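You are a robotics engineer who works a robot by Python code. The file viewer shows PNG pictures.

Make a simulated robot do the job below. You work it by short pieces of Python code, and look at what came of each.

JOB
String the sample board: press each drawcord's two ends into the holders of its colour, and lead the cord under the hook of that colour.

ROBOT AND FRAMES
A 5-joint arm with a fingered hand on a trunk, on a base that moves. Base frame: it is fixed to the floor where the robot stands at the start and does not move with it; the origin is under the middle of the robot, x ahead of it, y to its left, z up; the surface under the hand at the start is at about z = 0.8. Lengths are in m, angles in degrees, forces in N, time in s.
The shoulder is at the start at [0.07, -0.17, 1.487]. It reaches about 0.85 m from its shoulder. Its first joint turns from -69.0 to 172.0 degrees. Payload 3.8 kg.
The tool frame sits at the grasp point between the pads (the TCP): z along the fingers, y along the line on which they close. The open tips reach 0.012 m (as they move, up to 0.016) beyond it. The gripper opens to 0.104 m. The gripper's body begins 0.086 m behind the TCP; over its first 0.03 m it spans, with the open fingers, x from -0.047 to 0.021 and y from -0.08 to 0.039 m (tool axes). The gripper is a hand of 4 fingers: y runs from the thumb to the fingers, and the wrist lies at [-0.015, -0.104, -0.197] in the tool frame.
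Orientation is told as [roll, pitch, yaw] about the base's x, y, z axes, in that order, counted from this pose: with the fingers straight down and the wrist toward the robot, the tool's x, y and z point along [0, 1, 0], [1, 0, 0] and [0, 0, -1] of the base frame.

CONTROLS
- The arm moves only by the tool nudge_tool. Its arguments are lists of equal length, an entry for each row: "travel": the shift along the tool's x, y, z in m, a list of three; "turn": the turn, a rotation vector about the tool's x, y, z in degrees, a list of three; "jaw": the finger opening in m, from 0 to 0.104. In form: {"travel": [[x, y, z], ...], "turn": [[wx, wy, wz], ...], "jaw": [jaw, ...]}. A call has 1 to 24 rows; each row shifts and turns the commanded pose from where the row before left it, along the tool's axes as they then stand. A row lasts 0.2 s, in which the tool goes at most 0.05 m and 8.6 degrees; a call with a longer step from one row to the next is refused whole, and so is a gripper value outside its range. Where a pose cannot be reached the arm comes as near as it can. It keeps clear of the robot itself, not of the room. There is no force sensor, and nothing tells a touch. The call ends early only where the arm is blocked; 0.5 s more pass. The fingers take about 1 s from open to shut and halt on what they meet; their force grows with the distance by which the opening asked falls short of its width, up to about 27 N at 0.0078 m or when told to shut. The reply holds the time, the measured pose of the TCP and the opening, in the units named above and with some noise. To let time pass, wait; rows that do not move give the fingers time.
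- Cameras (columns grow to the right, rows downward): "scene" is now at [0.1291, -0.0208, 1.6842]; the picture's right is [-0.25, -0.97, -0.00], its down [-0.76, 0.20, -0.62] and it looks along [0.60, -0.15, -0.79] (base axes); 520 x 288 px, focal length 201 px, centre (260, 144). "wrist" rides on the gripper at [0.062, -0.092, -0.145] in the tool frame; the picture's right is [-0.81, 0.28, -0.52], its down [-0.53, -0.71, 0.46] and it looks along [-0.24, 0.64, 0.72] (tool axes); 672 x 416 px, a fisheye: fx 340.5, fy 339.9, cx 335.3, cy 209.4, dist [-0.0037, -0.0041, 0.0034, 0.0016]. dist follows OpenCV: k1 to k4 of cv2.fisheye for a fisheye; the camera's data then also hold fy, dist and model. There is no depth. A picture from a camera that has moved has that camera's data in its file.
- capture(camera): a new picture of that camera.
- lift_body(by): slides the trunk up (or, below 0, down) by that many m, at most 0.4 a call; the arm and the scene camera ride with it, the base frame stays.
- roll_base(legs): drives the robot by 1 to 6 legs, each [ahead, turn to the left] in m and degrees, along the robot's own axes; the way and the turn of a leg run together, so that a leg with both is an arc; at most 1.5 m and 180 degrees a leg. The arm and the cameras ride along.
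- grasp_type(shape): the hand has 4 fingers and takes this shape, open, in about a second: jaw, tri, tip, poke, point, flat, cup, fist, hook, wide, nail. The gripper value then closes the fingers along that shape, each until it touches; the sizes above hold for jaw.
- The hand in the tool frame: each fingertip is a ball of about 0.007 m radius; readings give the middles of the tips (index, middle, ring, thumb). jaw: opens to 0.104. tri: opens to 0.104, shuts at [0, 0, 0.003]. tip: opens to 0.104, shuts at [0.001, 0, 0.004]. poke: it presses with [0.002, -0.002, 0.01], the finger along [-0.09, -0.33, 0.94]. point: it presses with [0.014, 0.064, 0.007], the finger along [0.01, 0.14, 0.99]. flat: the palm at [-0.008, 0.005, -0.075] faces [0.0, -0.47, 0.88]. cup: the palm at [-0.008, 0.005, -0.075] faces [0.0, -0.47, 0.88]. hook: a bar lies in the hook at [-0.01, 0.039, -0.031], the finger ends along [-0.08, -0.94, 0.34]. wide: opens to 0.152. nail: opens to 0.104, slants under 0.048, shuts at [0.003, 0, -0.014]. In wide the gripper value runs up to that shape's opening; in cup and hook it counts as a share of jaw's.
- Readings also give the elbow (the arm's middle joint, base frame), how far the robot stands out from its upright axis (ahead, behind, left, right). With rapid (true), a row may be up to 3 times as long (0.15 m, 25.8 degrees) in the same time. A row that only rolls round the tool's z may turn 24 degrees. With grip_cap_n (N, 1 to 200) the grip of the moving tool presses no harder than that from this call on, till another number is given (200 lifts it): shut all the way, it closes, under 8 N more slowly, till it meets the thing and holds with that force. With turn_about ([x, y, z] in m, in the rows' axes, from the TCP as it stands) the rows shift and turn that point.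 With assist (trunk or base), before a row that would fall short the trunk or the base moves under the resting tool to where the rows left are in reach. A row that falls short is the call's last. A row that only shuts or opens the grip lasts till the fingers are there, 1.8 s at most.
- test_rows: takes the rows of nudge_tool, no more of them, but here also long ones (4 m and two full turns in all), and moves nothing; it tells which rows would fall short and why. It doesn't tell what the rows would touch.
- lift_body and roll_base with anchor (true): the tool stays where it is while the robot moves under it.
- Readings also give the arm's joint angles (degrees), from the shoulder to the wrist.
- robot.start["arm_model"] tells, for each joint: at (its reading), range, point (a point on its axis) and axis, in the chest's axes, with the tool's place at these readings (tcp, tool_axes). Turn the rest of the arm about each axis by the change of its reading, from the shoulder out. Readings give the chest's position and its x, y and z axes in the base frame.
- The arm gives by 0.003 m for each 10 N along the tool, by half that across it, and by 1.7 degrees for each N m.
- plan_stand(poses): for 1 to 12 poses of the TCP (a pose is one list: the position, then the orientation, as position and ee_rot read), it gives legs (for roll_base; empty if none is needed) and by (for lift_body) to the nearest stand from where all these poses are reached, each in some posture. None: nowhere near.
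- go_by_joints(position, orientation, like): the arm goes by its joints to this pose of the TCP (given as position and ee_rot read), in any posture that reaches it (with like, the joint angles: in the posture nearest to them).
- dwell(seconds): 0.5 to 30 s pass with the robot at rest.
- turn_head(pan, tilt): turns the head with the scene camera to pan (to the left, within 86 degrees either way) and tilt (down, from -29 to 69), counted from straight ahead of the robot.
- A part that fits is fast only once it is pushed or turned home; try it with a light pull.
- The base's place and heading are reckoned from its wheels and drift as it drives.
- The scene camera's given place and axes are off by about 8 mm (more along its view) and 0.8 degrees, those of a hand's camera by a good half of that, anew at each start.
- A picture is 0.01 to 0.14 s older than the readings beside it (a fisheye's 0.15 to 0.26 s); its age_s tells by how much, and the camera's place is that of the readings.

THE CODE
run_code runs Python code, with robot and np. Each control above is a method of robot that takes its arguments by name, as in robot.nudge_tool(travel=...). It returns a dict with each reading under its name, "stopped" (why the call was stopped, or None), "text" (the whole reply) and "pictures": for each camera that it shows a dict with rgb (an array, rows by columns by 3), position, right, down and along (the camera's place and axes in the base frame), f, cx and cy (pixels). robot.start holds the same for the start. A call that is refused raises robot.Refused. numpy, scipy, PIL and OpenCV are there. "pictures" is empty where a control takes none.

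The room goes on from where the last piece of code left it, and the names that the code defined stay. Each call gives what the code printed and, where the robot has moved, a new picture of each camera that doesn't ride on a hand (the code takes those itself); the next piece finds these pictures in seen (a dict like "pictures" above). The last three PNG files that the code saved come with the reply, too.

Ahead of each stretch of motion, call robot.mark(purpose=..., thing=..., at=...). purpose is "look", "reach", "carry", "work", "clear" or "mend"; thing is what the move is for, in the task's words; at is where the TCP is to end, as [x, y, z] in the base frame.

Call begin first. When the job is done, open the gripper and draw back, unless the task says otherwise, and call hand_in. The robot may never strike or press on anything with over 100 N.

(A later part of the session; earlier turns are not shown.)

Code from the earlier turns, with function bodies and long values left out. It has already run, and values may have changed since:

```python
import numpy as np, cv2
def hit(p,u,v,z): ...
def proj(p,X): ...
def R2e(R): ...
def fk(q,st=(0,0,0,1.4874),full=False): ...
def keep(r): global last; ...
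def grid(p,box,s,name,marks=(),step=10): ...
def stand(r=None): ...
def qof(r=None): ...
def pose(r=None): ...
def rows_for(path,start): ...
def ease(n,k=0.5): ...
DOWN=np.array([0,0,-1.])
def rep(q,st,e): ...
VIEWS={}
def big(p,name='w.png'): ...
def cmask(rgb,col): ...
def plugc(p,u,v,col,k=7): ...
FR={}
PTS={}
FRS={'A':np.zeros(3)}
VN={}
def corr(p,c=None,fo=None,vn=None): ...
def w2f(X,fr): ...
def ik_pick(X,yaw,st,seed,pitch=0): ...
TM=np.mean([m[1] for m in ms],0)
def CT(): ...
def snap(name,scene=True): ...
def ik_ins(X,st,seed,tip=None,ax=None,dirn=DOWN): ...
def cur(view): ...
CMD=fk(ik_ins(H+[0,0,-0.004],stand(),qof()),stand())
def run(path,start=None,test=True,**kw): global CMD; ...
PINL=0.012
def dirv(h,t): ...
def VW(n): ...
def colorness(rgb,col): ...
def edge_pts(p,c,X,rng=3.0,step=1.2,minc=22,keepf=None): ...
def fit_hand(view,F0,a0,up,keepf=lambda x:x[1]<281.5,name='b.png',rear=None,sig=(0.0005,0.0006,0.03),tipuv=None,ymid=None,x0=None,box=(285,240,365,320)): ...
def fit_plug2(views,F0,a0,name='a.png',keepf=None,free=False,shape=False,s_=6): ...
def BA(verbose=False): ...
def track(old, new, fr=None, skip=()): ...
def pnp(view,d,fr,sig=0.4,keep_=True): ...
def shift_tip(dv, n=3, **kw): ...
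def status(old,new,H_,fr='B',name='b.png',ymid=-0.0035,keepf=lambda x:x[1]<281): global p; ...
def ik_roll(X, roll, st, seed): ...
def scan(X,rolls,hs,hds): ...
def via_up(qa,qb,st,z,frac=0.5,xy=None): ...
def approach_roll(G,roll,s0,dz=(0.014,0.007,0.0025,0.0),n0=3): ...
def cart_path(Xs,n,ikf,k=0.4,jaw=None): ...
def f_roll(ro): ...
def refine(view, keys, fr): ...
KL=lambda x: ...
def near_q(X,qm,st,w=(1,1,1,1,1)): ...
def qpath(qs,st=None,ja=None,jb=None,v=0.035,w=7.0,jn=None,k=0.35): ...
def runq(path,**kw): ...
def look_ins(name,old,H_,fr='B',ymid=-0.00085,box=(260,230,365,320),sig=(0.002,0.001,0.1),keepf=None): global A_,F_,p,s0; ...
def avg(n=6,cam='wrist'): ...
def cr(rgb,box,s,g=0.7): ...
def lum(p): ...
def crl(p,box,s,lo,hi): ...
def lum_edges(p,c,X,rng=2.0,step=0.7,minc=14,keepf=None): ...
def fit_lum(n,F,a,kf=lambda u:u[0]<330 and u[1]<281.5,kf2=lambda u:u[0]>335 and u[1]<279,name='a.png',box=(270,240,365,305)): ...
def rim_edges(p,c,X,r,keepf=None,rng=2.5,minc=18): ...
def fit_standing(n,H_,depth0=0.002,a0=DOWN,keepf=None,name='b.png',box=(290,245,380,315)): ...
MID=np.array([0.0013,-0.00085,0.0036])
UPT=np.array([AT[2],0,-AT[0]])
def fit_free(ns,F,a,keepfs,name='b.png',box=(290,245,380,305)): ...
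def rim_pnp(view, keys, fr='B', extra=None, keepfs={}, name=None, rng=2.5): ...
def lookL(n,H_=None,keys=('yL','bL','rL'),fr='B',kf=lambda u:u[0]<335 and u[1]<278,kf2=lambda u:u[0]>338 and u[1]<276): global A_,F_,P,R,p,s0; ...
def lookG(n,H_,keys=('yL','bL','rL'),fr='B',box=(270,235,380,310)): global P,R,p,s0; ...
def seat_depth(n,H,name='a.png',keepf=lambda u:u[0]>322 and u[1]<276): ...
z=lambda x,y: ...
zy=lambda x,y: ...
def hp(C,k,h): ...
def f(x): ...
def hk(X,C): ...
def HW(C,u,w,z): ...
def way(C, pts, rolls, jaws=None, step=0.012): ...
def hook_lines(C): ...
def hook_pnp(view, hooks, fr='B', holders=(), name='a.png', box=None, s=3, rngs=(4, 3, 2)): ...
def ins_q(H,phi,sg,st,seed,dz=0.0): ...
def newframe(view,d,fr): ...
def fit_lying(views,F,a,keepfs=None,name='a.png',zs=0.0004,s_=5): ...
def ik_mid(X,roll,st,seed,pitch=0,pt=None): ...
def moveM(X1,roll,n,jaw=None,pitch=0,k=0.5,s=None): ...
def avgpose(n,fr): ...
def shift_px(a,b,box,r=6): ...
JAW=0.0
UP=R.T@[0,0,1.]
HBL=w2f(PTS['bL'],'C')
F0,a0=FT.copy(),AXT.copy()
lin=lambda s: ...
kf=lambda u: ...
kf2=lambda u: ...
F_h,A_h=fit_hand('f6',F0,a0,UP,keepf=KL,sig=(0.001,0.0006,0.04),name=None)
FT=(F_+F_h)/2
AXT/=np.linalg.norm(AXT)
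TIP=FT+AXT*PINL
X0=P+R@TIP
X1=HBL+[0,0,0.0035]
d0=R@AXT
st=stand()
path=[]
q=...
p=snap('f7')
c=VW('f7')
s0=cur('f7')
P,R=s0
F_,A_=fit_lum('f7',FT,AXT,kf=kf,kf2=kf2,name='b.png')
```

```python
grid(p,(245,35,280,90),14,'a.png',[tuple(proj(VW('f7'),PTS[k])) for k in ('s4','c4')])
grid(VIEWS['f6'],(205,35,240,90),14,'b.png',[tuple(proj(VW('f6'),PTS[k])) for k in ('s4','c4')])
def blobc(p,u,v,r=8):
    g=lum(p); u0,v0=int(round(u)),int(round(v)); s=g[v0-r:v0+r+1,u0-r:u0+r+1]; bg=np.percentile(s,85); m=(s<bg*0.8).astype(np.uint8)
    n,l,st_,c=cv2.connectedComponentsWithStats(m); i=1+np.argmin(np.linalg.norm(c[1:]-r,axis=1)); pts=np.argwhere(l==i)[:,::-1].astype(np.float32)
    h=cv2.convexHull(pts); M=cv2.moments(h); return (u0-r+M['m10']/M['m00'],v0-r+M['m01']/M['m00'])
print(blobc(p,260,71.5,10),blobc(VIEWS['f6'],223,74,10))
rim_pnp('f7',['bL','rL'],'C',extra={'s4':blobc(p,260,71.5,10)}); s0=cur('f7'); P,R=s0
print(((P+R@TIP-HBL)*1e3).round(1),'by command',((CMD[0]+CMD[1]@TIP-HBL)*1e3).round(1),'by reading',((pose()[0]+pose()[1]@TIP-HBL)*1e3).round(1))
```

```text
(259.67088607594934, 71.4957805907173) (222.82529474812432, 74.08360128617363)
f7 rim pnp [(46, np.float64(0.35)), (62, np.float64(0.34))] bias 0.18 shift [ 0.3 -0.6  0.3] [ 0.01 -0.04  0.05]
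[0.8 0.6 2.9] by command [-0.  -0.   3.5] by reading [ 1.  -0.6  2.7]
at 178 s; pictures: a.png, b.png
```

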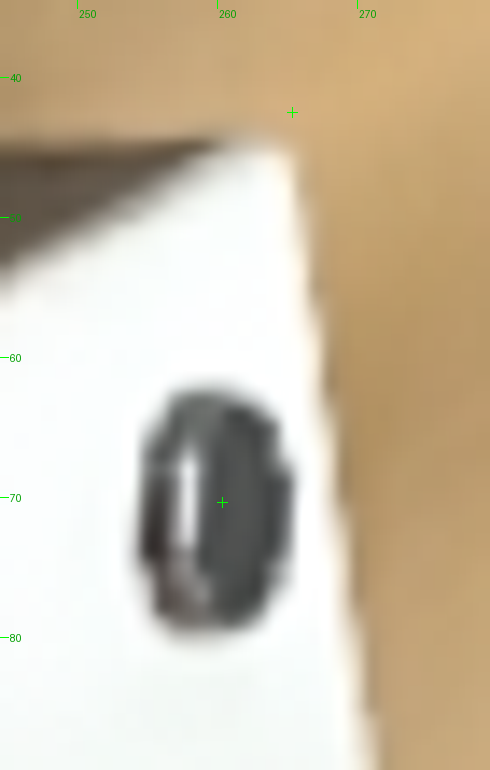

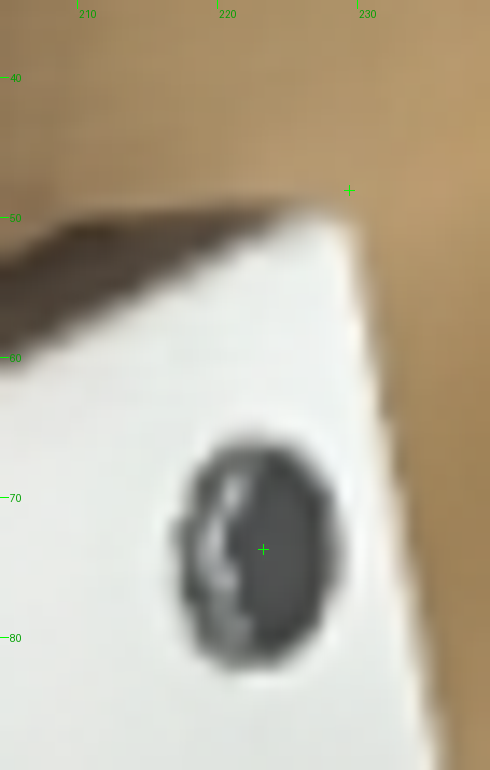

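```python
robot.mark(purpose='work',thing='blue drawcord, left end into its holder',at=(CMD[0]-[0,0,0.015]).round(3).tolist())
dv=np.array([-0.0007,-0.0005,0])
shift_tip(np.array([dv+[0,0,-0.0015],dv+[0,0,-0.004],dv+[0,-0.0002,-0.006],dv+[-0.0002,-0.0005,-0.0078]]))
def lookL(n,H_,keys,fr,screw='s4'):
    global p,s0,P,R,F_,A_
    p=snap(n); VN[n]=np.zeros(6); FR[n]=fr; rim_pnp(n,list(keys),fr,rng=5)
    if screw:
        try: rim_pnp(n,list(keys),fr,extra={screw:blobc(p,*proj(VW(n),PTS[screw]),10)})
        except Exception as e: print('no screw',e)
    s0=cur(n); P,R=s0
    F_,A_=fit_lum(n,FT,AXT,name='b.png',kf=kf,kf2=kf2)
    print('cmd',((CMD[0]+CMD[1]@TIP-H_)*1e3).round(1),'nominal',((P+R@TIP-H_)*1e3).round(1),'tip',((P+R@(F_+A_*PINL)-H_)*1e3).round(1),'axis',(R@A_).round(3),last['fingertips'][0],last['fingertips'][3],'chest',last['chest axes'][2])
lookL('f8',HBL,('bL','rL'),'C')
```

```text
t 179.3 P [0.6181, -0.058, 0.8522] e [-53.0, -0.7, 91.4] w 0.0115 q [-2.5, 4.0, 110.9, -46.8, -60.6] base [0.0902, -0.3044, 47.0] h 1.2589 stopped None
f8 reading - camera-derived TCP (mm) [-1.362  -1.1404 -0.2383] deg [0.1133 0.0463 0.0544]
f8 rim pnp [(44, np.float64(0.33)), (63, np.float64(0.34))] bias -0.01 shift [-0.6  0.4 -0.1] [-0.02 -0.08  0.05]
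f8 rim pnp [(44, np.float64(0.39)), (64, np.float64(0.36))] bias 0.04 shift [-0.9 -0.   0.2] [ 0.01 -0.02  0.07]
f8 axial,lat mm [-1.08 -0.52] turn lat,depth [ 0.6 -6.8] axis [ 0.856 -0.063  0.512] rms 0.31
cmd [-0.9 -1.  -4.3] nominal [-0.5 -0.6 -2.8] tip [-2.5 -2.2 -1.6] axis [-0.104 -0.056 -0.993] [0.0016, 0.0114, 0.0034] [0.0001, -0.011, 0.002] chest [-0.0001, -0.0001, 1.0]
at 179 s; pictures: scene, b.png
```

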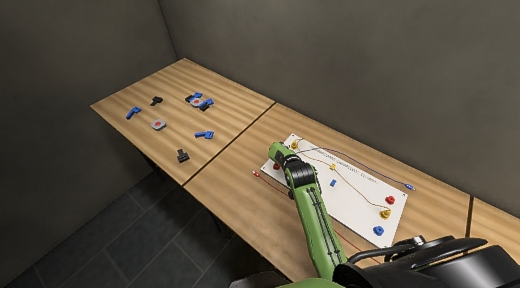

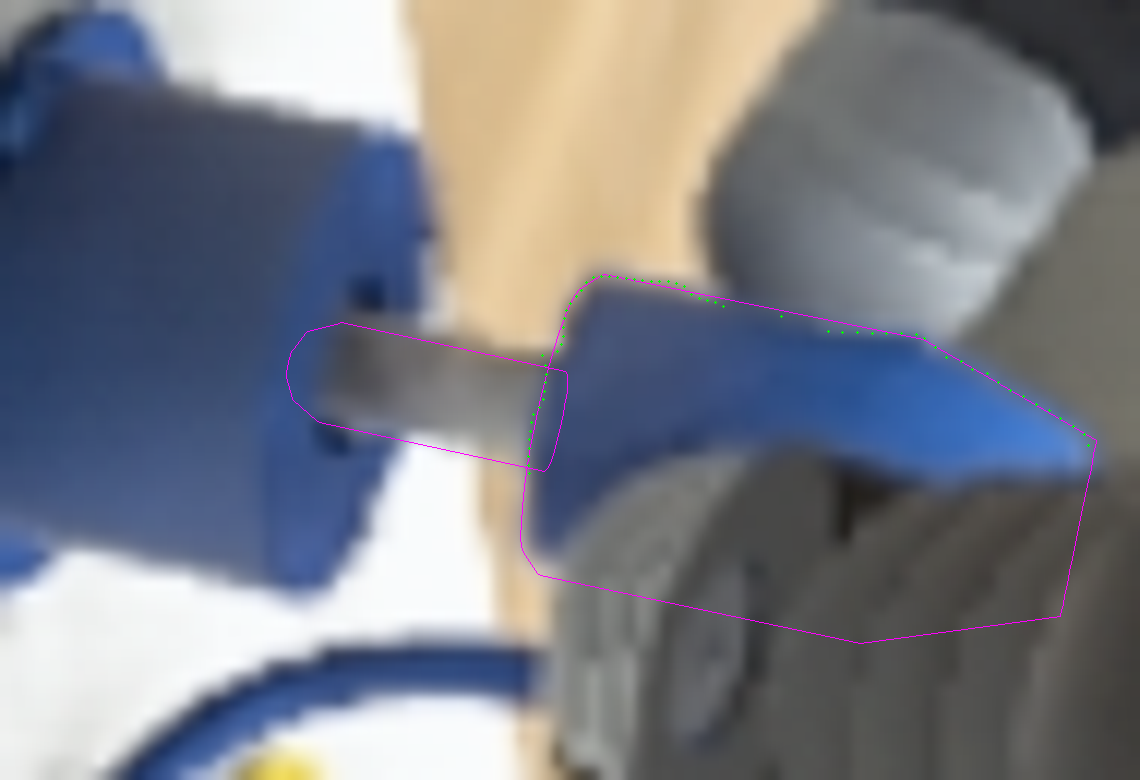

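```python
rw=R@(FT-CT()['position']); rw[2]=0; rw/=np.linalg.norm(rw); print(rw)
dv=-rw*0.0006
shift_tip(np.array([dv*0.5+[0,0,-0.001],dv+[0,-0.0001,-0.002],dv+[0,-0.0003,-0.003]]))
lookL('f9',HBL,('bL','rL'),'C')
```

```text
[0.8567 0.5158 0.    ]
t 180.1 P [0.6196, -0.0575, 0.85] e [-53.1, -0.7, 91.4] w 0.0114 q [-2.7, 3.9, 110.6, -46.1, -60.6] base [0.0903, -0.3044, 47.0] h 1.259 stopped None
f9 reading - camera-derived TCP (mm) [ 1.1216 -1.8598  0.4264] deg [-0.0397 -0.0639  0.0075]
f9 rim pnp [(48, np.float64(0.47)), (77, np.float64(0.27))] bias -0.06 shift [-0.4 -1.   0.1] [ 0.   -0.14  0.02]
f9 rim pnp [(46, np.float64(0.47)), (78, np.float64(0.28))] bias -0.05 shift [-0.8 -1.5  0.4] [ 0.03 -0.06  0.04]
f9 axial,lat mm [-1.17 -0.56] turn lat,depth [ 0.2 -6.8] axis [ 0.855 -0.069  0.515] rms 0.26
cmd [-1.4 -1.6 -7.3] nominal [-1.2 -0.9 -5.4] tip [-3.1 -2.6 -4.1] axis [-0.1   -0.058 -0.993] [0.0012, 0.0096, 0.003] [0.0001, -0.011, 0.002] chest [-0.0003, -0.0002, 1.0]
at 180 s; pictures: scene, b.png
```

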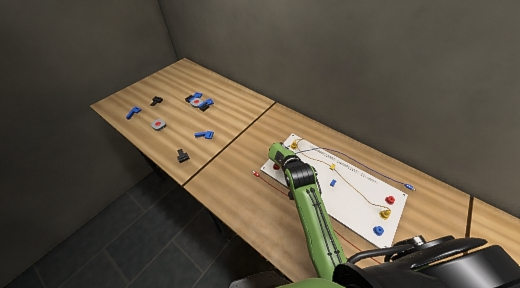

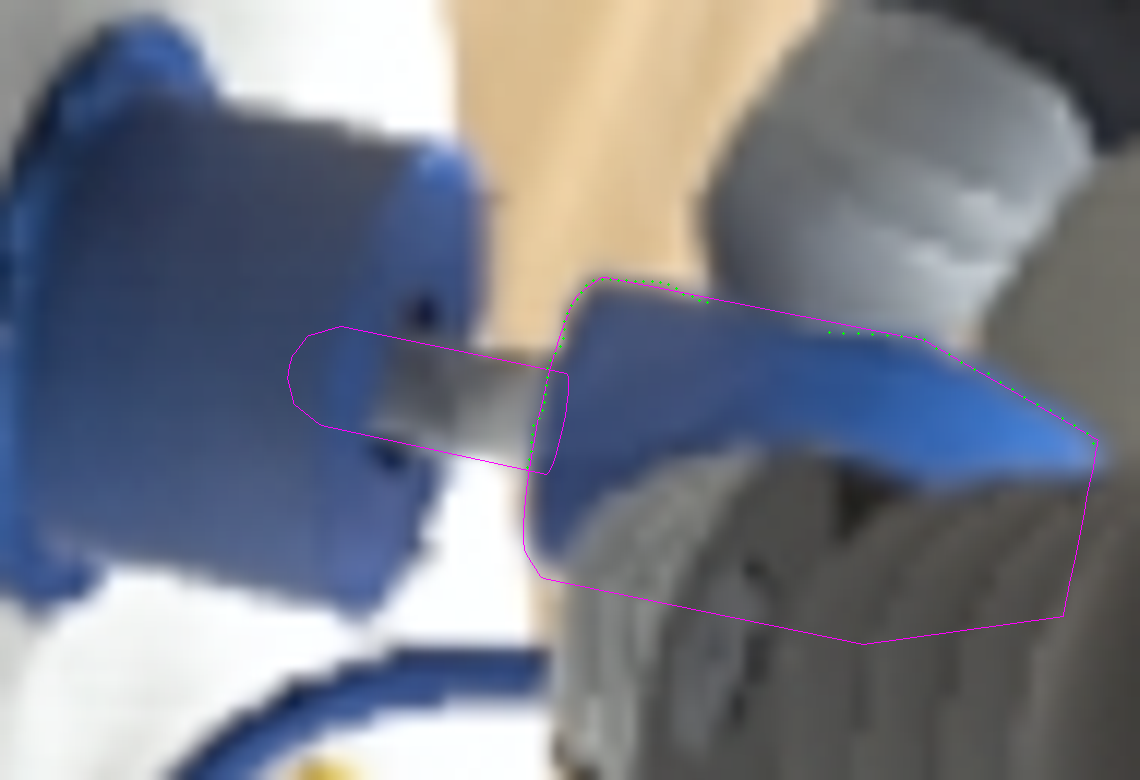

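```python
dv=-rw*0.0008
shift_tip(np.array([dv*0.4+[0,0,-0.0013],dv*0.8+[0,-0.0001,-0.0028],dv+[0,-0.0003,-0.0042]]))
lookL('f10',HBL,('bL','rL'),'C')
```

```text
t 181.1 P [0.6184, -0.057, 0.8474] e [-53.2, -0.8, 91.4] w 0.0114 q [-3.0, 4.0, 110.2, -45.3, -60.5] base [0.0902, -0.3044, 47.0] h 1.2599 stopped None
f10 reading - camera-derived TCP (mm) [ 0.0921 -0.8276 -0.5984] deg [ 0.0333 -0.0194 -0.0883]
f10 rim pnp [(58, np.float64(0.3)), (82, np.float64(0.33))] bias -0.02 shift [-0.5 -1.  -1.1] [-0.01 -0.15  0.04]
f10 rim pnp [(58, np.float64(0.33)), (78, np.float64(0.31))] bias 0.01 shift [-0.9 -1.6 -0.8] [ 0.01 -0.07  0.08]
f10 axial,lat mm [-2.35 -0.52] turn lat,depth [ 0.5 -7.6] axis [ 0.862 -0.072  0.501] rms 0.3
cmd [ -2.1  -2.3 -11.5] nominal [-1.5 -1.3 -8.1] tip [-3.8 -3.1 -5.6] axis [-0.113 -0.062 -0.992] [0.0012, 0.0096, 0.003] [-0.0007, -0.0116, 0.0021] chest [-0.001, -0.0003, 1.0]
at 181 s; pictures: scene, b.png
```

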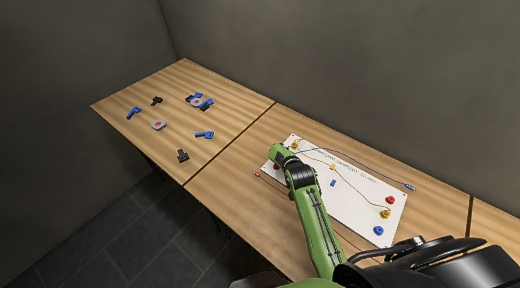

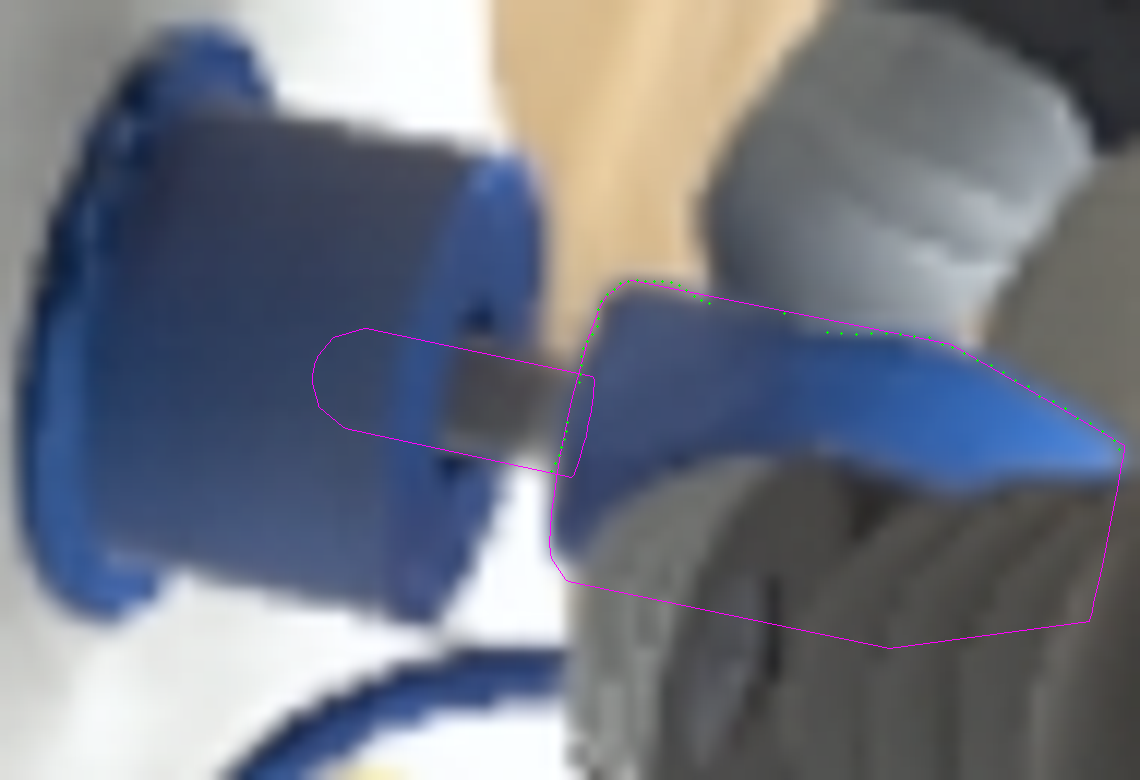

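```python
st=stand(); qq=qof(); path=[]
Xc=CMD[0]+CMD[1]@MID; Xa=P+R@MID; print('cmd',(Xc-HBL)*1e3,'actual',(Xa-HBL)*1e3)
G=HBL+rw*0.0009+[0,0,0.0055+0.0105]; Xn=Xa+[0.0005,0,0.001]
for X,j in [(Xn,0.0),(Xn,0.018),((Xn+G)/2,0.018),(G,0.018),(G,0.018),(G,0.0),(G,0.0)]:
    qq=ik_ins(X,st,qq,tip=MID+UPT*0.0003,ax=AXT); path.append((*fk(qq,st),j))
run(path[:1],start=CMD,test=False); run(path[1:],start=CMD,test=False,grip_cap_n=18)
def lookG(n,H_,keys,fr,screw='s4',box=(270,235,380,310)):
    global p,s0,P,R
    p=snap(n); VN[n]=np.zeros(6); FR[n]=fr; rim_pnp(n,list(keys),fr,rng=5)
    if screw:
        try: rim_pnp(n,list(keys),fr,extra={screw:blobc(p,*proj(VW(n),PTS[screw]),10)})
        except Exception as e: print('no screw',e)
    s0=cur(n); P,R=s0
    t=np.array(last['fingertips']); print((t[[0,3]]*1e3).tolist(),'pinch mid - hole',((P+R@(t[0]+t[3])/2-H_)*1e3).round(1),'MID',((P+R@MID-H_)*1e3).round(1),'cmd MID',((CMD[0]+CMD[1]@MID-H_)*1e3).round(1),last['chest axes'][2]); grid(p,box,11,'b.png')
lookG('f11',HBL,('bL','rL'),'C'); Fs,As=fit_standing('f11',PTS['bL'],0.0065,DOWN,keepf=lambda u:u[1]<277 and u[0]>306,name='a.png',box=(280,240,375,305))
```

```text
cmd [-3.2694 -1.7721 10.6087] actual [-2.7855 -0.7881 13.973 ]
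t 181.6 P [0.6191, -0.0573, 0.8473] e [-53.0, -0.5, 91.4] w 0.0115 q [-2.8, 3.9, 110.5, -46.1, -60.6] base [0.0902, -0.3044, 47.0] h 1.259 stopped None
t 184.3 P [0.6226, -0.0552, 0.8472] e [-52.9, -0.6, 91.4] w 0.0106 q [-2.1, 4.1, 109.7, -46.1, -60.4] base [0.0903, -0.3044, 47.0] h 1.2591 stopped None
f11 reading - camera-derived TCP (mm) [ 0.0325 -1.5131  0.1741] deg [0.0912 0.0768 0.0841]
f11 rim pnp [(45, np.float64(0.52)), (64, np.float64(0.28))] bias 0.05 shift [-0.1 -1.   0.8] [-0.01 -0.04 -0.  ]
f11 rim pnp [(45, np.float64(0.5)), (65, np.float64(0.31))] bias 0.13 shift [-0.4 -1.3  1.1] [ 0.01 -0.01  0.02]
[[2.0, 8.5, 4.6], [0.0, -14.0, 2.5]] pinch mid - hole [ 2.2 -0.2 14.9] MID [ 2.   1.7 14.7] cmd MID [ 1.1  0.5 16. ] [0.0001, 0.0, 1.0]
offset,depth mm [-0.  -0.   5.9] axis [ 0.074  0.032 -0.997] lean 4.6 rms 0.31
at 184 s; pictures: scene, b.png, a.png
```

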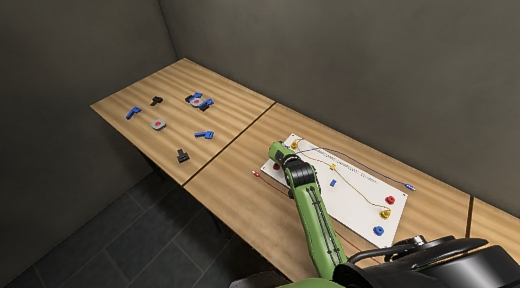

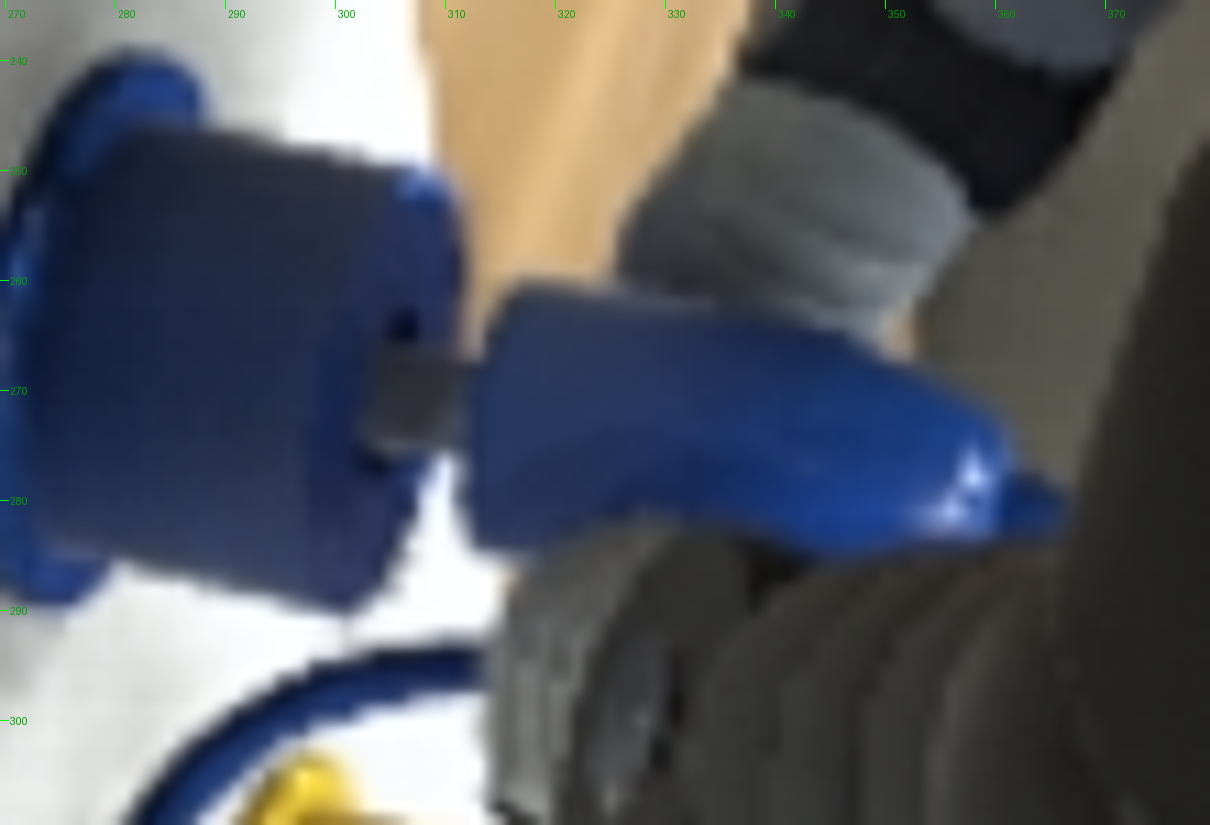

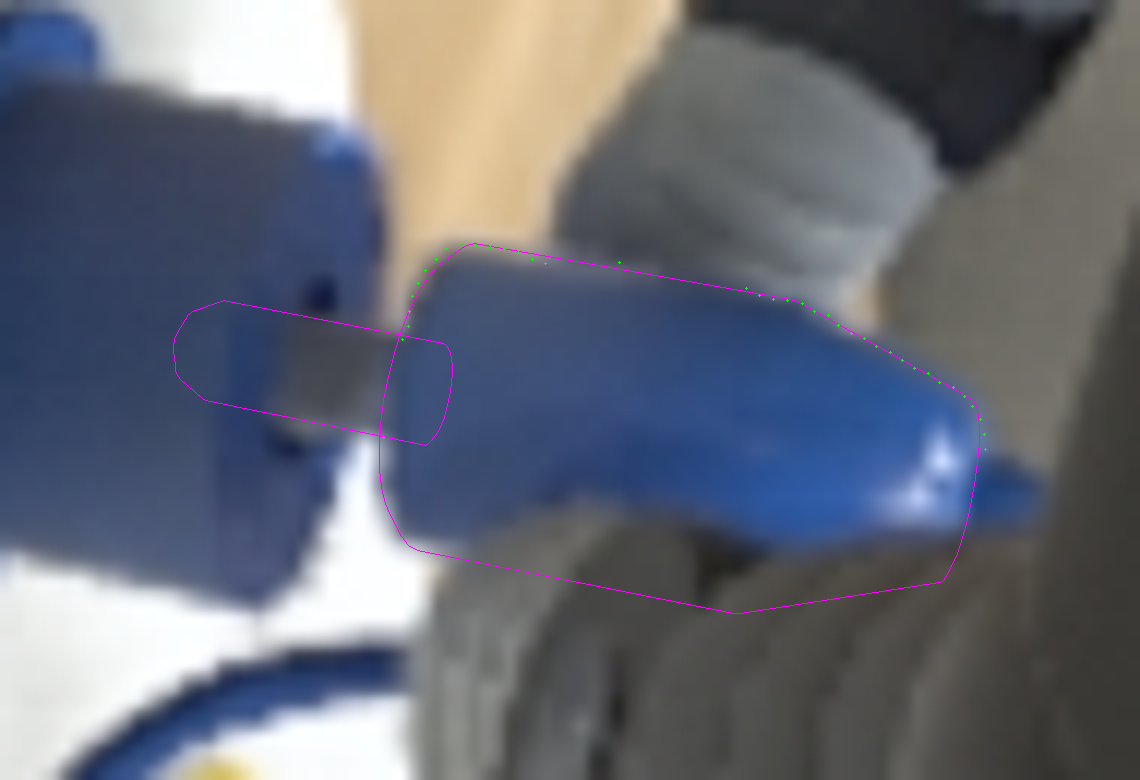

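```python
dv=np.array([-0.0022,-0.0022,0])
shift_tip(np.array([dv*0.25+[0,0,-0.002],dv*0.45+[0,0,-0.005],dv*0.65+[0,0,-0.008],dv*0.85+[0,0,-0.011],dv+[0,0,-0.013]]),grip_cap_n=20)
lookG('f12',HBL,('bL','rL'),'C'); seat_depth('f12',PTS['bL'])
```

```text
t 185.7 P [0.6208, -0.0563, 0.8409] e [-53.4, -1.0, 91.5] w 0.0093 q [-2.9, 4.1, 108.8, -43.7, -60.5] base [0.0903, -0.3044, 47.0] h 1.2592 stopped None
f12 reading - camera-derived TCP (mm) [-0.7968  0.0181 -0.3364] deg [-0.0097  0.0955  0.008 ]
f12 rim pnp [(27, np.float64(0.65)), (81, np.float64(0.33))] bias -0.0 shift [-1.4  0.5  0.7] [ 0.02 -0.14  0.03]
f12 rim pnp [(25, np.float64(0.57)), (81, np.float64(0.32))] bias -0.0 shift [-1.7  0.1  1. ] [ 0.07 -0.03  0.04]
[[0.9, 9.5, 4.2], [-1.3, -12.8, 1.2]] pinch mid - hole [-0.1 -0.2 10.7] MID [-0.3  0.6  9. ] cmd MID [-1.1 -1.7  3. ] [-0.0004, 0.0, 1.0]
f12 gap mm 1.94 axis [ 0.016 -0.054 -0.998] rms 0.39
at 186 s; pictures: scene, b.png, a.png
```

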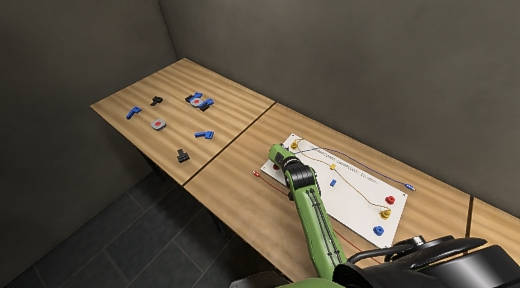

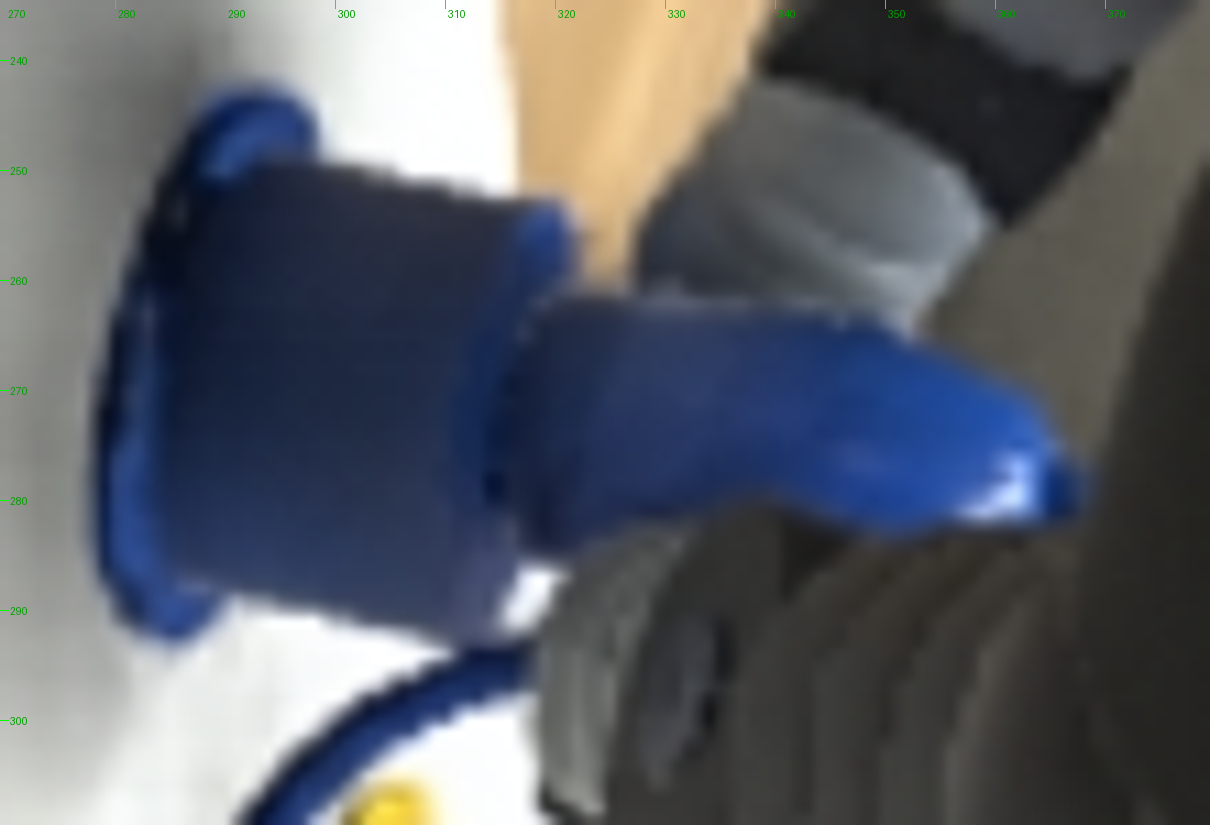

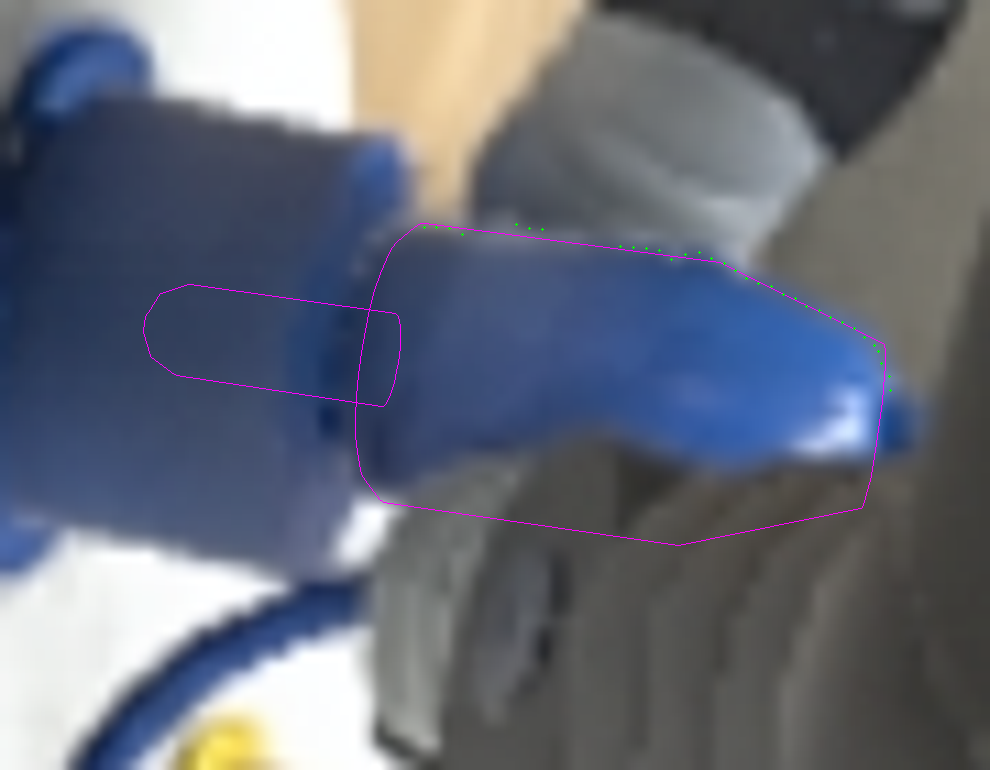

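```python
dv=np.array([0.0,-0.0022,0])
shift_tip(np.array([dv*0.5+[0,0,-0.001],dv*0.85+[0,0,-0.003],dv+[0,0,-0.0048]]))
lookG('f13',HBL,('bL','rL'),'C'); seat_depth('f13',PTS['bL'])
```

```text
t 186.4 P [0.6223, -0.0576, 0.8399] e [-53.9, -1.3, 91.4] w 0.0092 q [-3.1, 4.3, 108.4, -42.7, -60.3] base [0.0903, -0.3044, 47.0] h 1.2595 stopped None
f13 reading - camera-derived TCP (mm) [ 0.8108 -1.0535 -1.4244] deg [ 0.042  -0.0392  0.005 ]
f13 rim pnp [(24, np.float64(0.5)), (83, np.float64(0.39))] bias 0.1 shift [-0.3  0.5 -0.7] [-0.01 -0.04  0.05]
f13 rim pnp [(26, np.float64(0.53)), (83, np.float64(0.39))] bias 0.13 shift [-0.7  0.  -0.5] [ 0.01 -0.01  0.1 ]
[[0.8, 10.1, 4.3], [-1.0, -12.1, 1.9]] pinch mid - hole [1.  0.3 8.9] MID [0.5 0.5 7.5] cmd MID [-1.1 -3.9 -1.8] [-0.0013, -0.0001, 1.0]
f13 gap mm 0.67 axis [ 0.01  -0.031 -0.999] rms 0.5
at 186 s; pictures: scene, b.png, a.png
```

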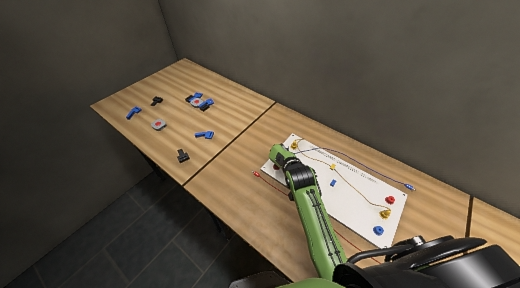

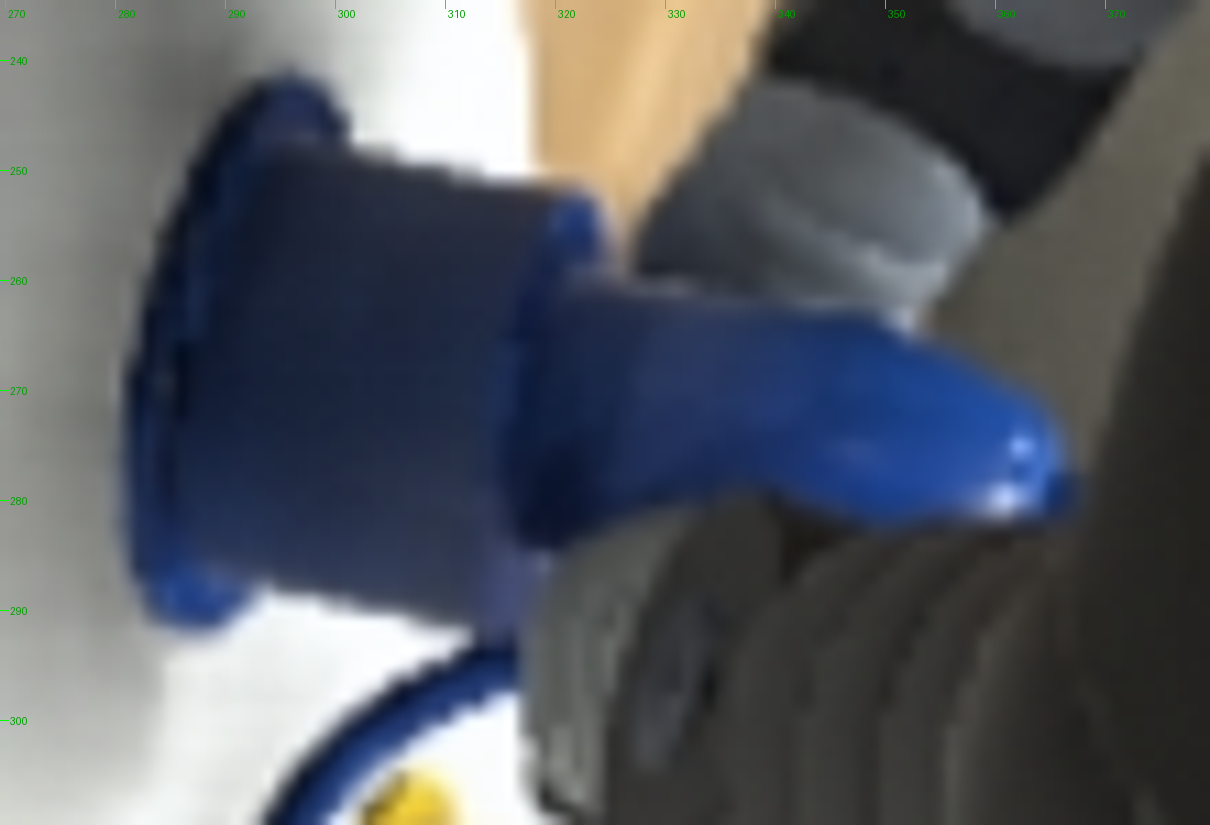

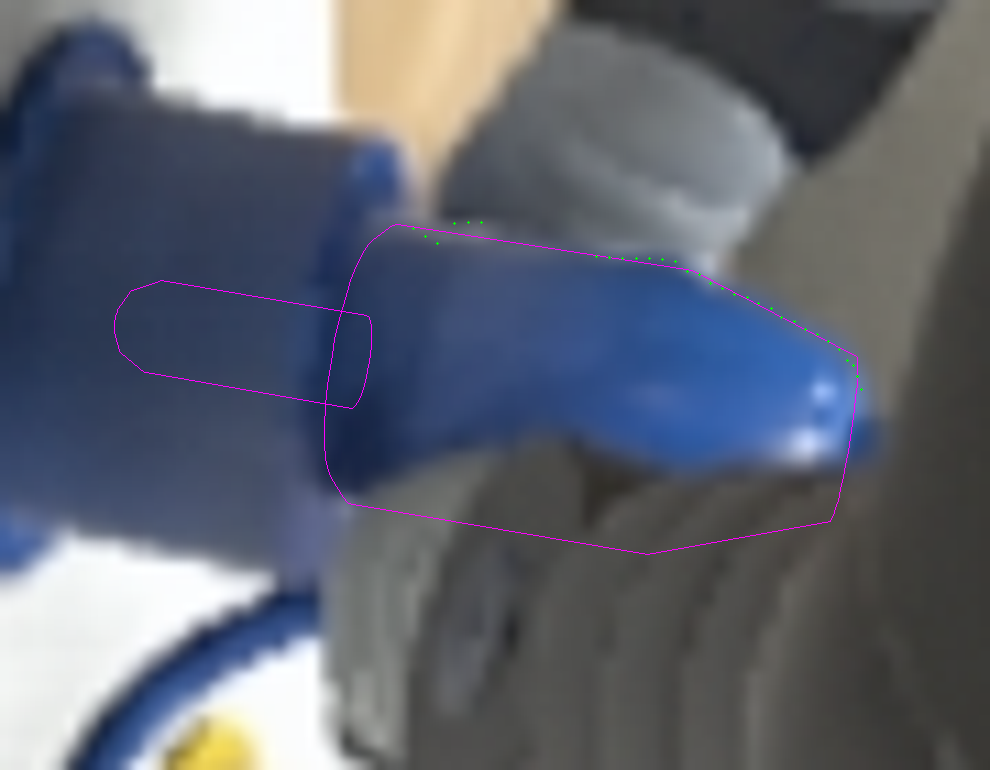

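```python
st=stand(); qq=qof(); path=[]; Xc=CMD[0]+CMD[1]@MID
Xn=HBL+[0.0005,0.0003,0.009]
for X in [Xc*0.6+Xn*0.4,Xc*0.2+Xn*0.8,Xn+[0,0,0.001],Xn+[0,0,0.0032]]:
    qq=ik_ins(X,st,qq,tip=MID,ax=AXT); path.append((*fk(qq,st),0.0))
run(path,start=CMD,test=False,grip_cap_n=12)
lookG('f14',HBL,('bL','rL'),'C'); seat_depth('f14',PTS['bL'])
```

```text
t 187.5 P [0.623, -0.0574, 0.8434] e [-52.9, -0.4, 91.3] w 0.0097 q [-2.4, 4.1, 109.2, -45.4, -60.5] base [0.0902, -0.3044, 46.9] h 1.2602 stopped None
f14 reading - camera-derived TCP (mm) [ 0.4945 -2.1613 -0.1896] deg [ 0.037  -0.0381 -0.07  ]
f14 rim pnp [(29, np.float64(0.64)), (68, np.float64(0.33))] bias -0.02 shift [-0.5 -0.7 -1.6] [-0.01 -0.12  0.02]
f14 rim pnp [(30, np.float64(0.67)), (68, np.float64(0.32))] bias 0.03 shift [-1.  -1.3 -1.2] [ 0.01 -0.01  0.05]
[[1.6, 9.2, 4.2], [0.9, -14.1, 2.6]] pinch mid - hole [ 1.2 -1.3  9.1] MID [1.3 0.3 9. ] cmd MID [ 0.5  0.3 12.2] [0.0005, 0.0001, 1.0]
f14 gap mm 0.19 axis [-0.001  0.002 -1.   ] rms 0.39
at 187 s; pictures: scene, b.png, a.png
```

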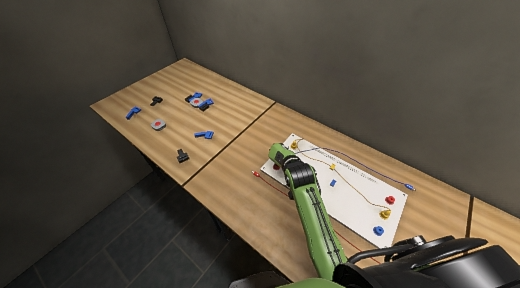

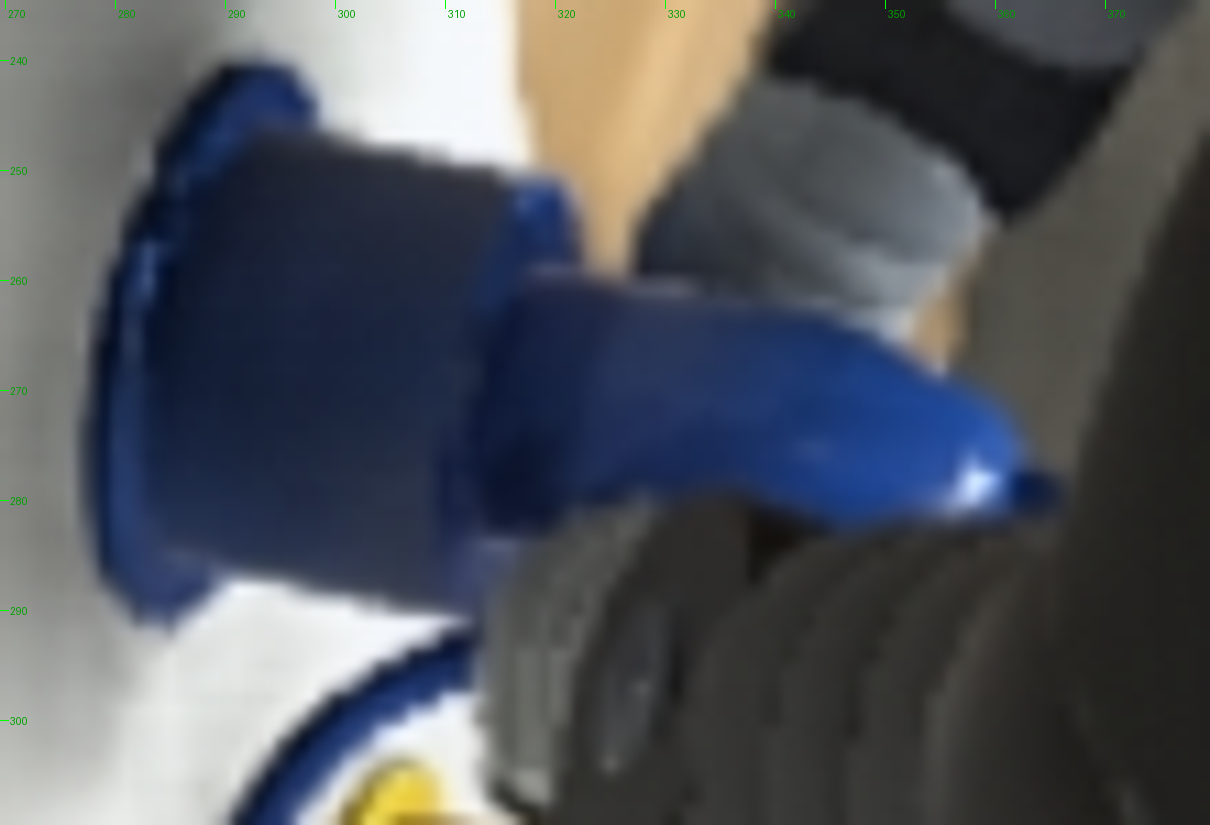

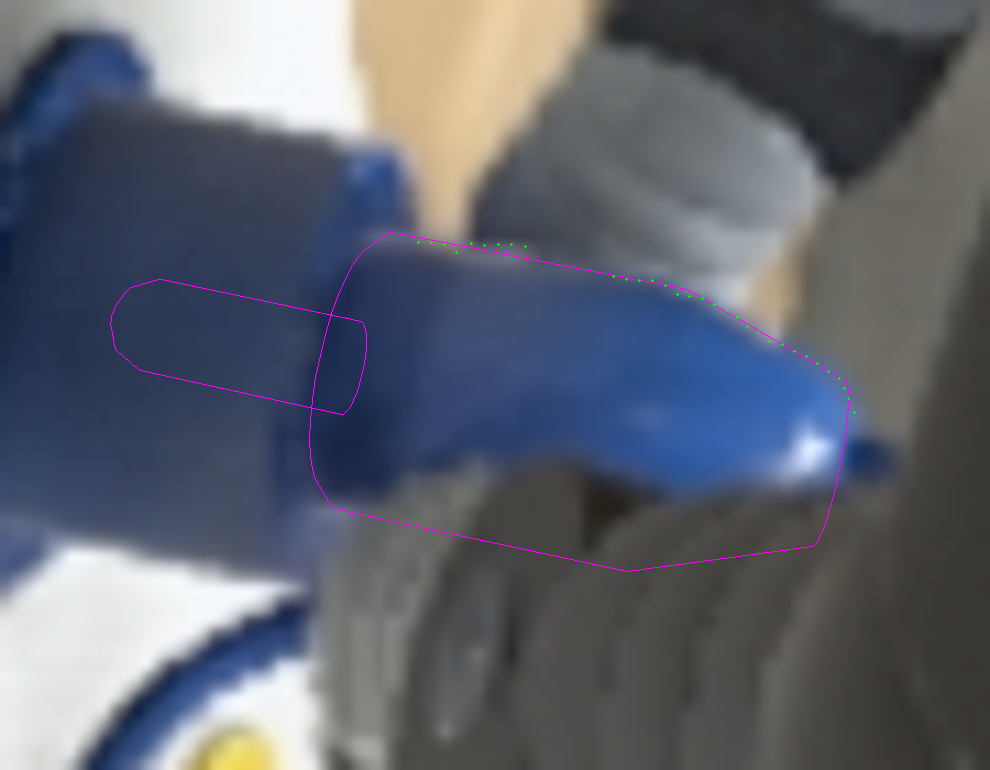

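```python
ps=VIEWS['f14s']; grid(ps,(375,165,430,215),14,'a.png')
cs=corr(ps,None,FRS['C'],None)
print({k:proj(cs,PTS[k]).round(1) for k in ['pbR','s2','c2','rR','bR']})
m=cmask(ps['rgb'],'b'); uv,ar=plugc(ps,408,186,'b',k=3); print(uv,ar,hit(cs,*uv,0.8085))
st=stand()
for y_ in (-0.49,-0.475):
  for yaw in (-10,-5,0,5):
    try: q=ik_pick(np.array([0.753,y_,0.809]),yaw,st,np.array([0,50,90,-80,30.])); print(y_,yaw,rep(q,st,0))
    except AssertionError as e: print(y_,yaw,'none')
```

```text
{'pbR': array([408.1, 185.5]), 's2': array([403.2, 194.2]), 'c2': array([407. , 193.8]), 'rR': array([390.9, 198.3]), 'bR': array([379.4, 229.1])}
(np.float64(378.3157894736842), np.float64(230.3684210526316)) 57 [ 0.5338 -0.4351  0.8085]
-0.49 -10 q[ -6  50  86 -86  47] e[-37   0 -10] elbow[ 0.45 -0.54  1.04] wrist z 0.98 
-0.49 -5 q[ -9  51  88 -83  45] e[-38   0  -5] elbow[ 0.45 -0.55  1.04] wrist z 0.98 
-0.49 0 q[-12  52  90 -80  44] e[-39   0   0] elbow[ 0.45 -0.56  1.05] wrist z 0.98 
-0.49 5 q[-15  54  92 -77  44] e[-39   0   5] elbow[ 0.44 -0.57  1.06] wrist z 0.97 
-0.475 -10 q[ -5  49  87 -87  47] e[-35   0 -10] elbow[ 0.45 -0.53  1.04] wrist z 0.98 
-0.475 -5 q[ -7  50  89 -84  45] e[-36   0  -5] elbow[ 0.45 -0.54  1.04] wrist z 0.98 
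-0.475 0 q[-10  51  91 -81  44] e[-37   0   0] elbow[ 0.45 -0.56  1.05] wrist z 0.98 
-0.475 5 q[-13  52  93 -77  43] e[-38   0   5] elbow[ 0.44 -0.57  1.05] wrist z 0.98
at 187 s; pictures: a.png
```

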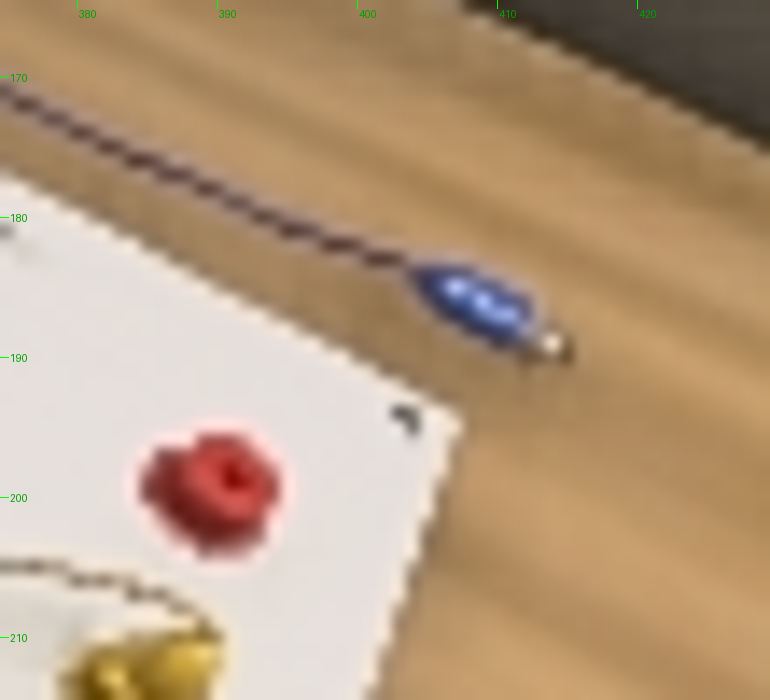

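```python
robot.mark(purpose='clear',thing='blue drawcord, left end',at=[0.59,-0.056,0.865])
st=stand(); qq=qof(); path=[]; Xc=CMD[0]+CMD[1]@MID
qq=ik_ins(Xc-[0,0,0.0015],st,qq,tip=MID,ax=AXT); path+=[(*fk(qq,st),0.028),(*fk(qq,st),0.028)]
qa=ik_ins(Xc+[-0.026,0.0,0.02],st,qq,tip=MID,ax=AXT)
G=w2f(PTS['pbR'],'C')
qe=ik_pick(G+[0,0.010,0.036],-5,st,np.array([-9,51,88,-83,45.])); print(rep(qe,st,0))
lin=lambda s:qa+(qe-qa)*s
qb=near_q(np.array([0.585,-0.09,0.925]),lin(0.1),st); qc=near_q(np.array([0.68,-0.30,0.935]),lin(0.55),st); qd=near_q(np.array([0.742,-0.44,0.89]),lin(0.92),st)
for q in (qb,qc,qd): print(rep(q,st,0))
p2=qpath([qq,qa,qb,qc,qd,qe],ja=0.028,jb=0.028,v=0.036,w=7)
for x in p2: print(x[0].round(3),R2e(x[1]).round(0),(x[0]+x[1]@TM).round(3))
print(robot.test_rows(**rows_for(p2[:24],fk(qof(),st)))['text'])
```

```text
q[ -7  53  93 -91  43] e[-41   0  -5] elbow[ 0.46 -0.55  1.05] wrist z 1.01 
q[ -9   6 130 -54 -53] e[-53  -8  89] elbow[ 0.27 -0.41  0.92] wrist z 1.04 
q[ -9  45 129 -89  -7] e[-49  11  53] elbow[ 0.43 -0.54  1.02] wrist z 1.09 
q[ -7  54 104 -96  33] e[-44   3   5] elbow[ 0.46 -0.55  1.06] wrist z 1.05 
[ 0.6   -0.054  0.857] [-53.  -0.  93.] [ 0.451 -0.154  0.895]
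[ 0.589 -0.063  0.881] [-53.  -2.  92.] [ 0.439 -0.163  0.914]
[ 0.586 -0.077  0.909] [-54.  -6.  91.] [ 0.433 -0.174  0.935]
[ 0.586 -0.101  0.932] [-53.  -8.  88.] [ 0.43  -0.194  0.957]
[ 0.595 -0.135  0.934] [-50.  -6.  85.] [ 0.435 -0.217  0.971]
[ 0.611 -0.169  0.928] [-48.  -1.  80.] [ 0.447 -0.235  0.978]
[ 0.629 -0.203  0.925] [-47.   4.  74.] [ 0.462 -0.249  0.984]
[ 0.648 -0.239  0.926] [-47.   7.  68.] [ 0.478 -0.261  0.99 ]
[ 0.666 -0.273  0.93 ] [-48.  10.  60.] [ 0.495 -0.27   0.996]
[ 0.682 -0.304  0.936] [-49.  11.  52.] [ 0.513 -0.276  1.   ]
[ 0.696 -0.332  0.94 ] [-50.  11.  44.] [ 0.531 -0.28   1.002]
[ 0.707 -0.356  0.942] [-50.  10.  36.] [ 0.55  -0.283  1.002]
[ 0.716 -0.376  0.938] [-50.   8.  29.] [ 0.569 -0.285  0.997]
[ 0.723 -0.393  0.929] [-48.   7.  22.] [ 0.587 -0.286  0.989]
[ 0.73  -0.41   0.916] [-47.   5.  15.] [ 0.606 -0.29   0.978]
[ 0.737 -0.427  0.902] [-45.   4.   9.] [ 0.626 -0.296  0.965]
[ 0.744 -0.445  0.885] [-44.   2.   4.] [ 0.645 -0.306  0.95 ]
[ 0.75  -0.463  0.866] [-42.   1.  -1.] [ 0.662 -0.318  0.933]
[ 0.755 -0.48   0.848] [-41.   0.  -5.] [ 0.675 -0.33   0.917]
every row is in reach
fingertips at the last pose, as now bent (base frame): [[0.763, -0.481, 0.843], [0.755, -0.447, 0.897], [0.752, -0.456, 0.914], [0.74, -0.479, 0.845]]
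at 187 s; pictures: scene
```

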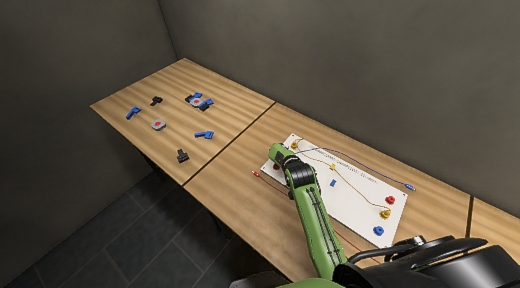

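```python
run(path+p2[:2],start=CMD,test=False); JAW=0.028
p=snap('g0')
robot.mark(purpose='reach',thing='blue drawcord, right end',at=[0.752,-0.49,0.811])
run(p2[2:],start=CMD)
p=snap('g1'); big(p); big(VIEWS['g0'],'a.png')
```

```text
t 188.8 P [0.5898, -0.0623, 0.8786] e [-53.1, -2.0, 92.4] w 0.0282 q [-5.9, 1.3, 119.7, -51.0, -62.6] base [0.0903, -0.3044, 47.0] h 1.2603 stopped None
g0 reading - camera-derived TCP (mm) [-0.1376 -1.4505 -1.8643] deg [0.1604 0.0955 0.0113]
t 192.8 P [0.7556, -0.4801, 0.8476] e [-41.0, 0.0, -4.9] w 0.0286 q [-7.3, 52.9, 92.7, -90.6, 42.3] base [0.0902, -0.3044, 47.0] h 1.2604 stopped None
g1 reading - camera-derived TCP (mm) [-0.4123  1.1527  0.9208] deg [-0.0506 -0.1111  0.0891]
at 193 s; pictures: scene, w.png, a.png
```

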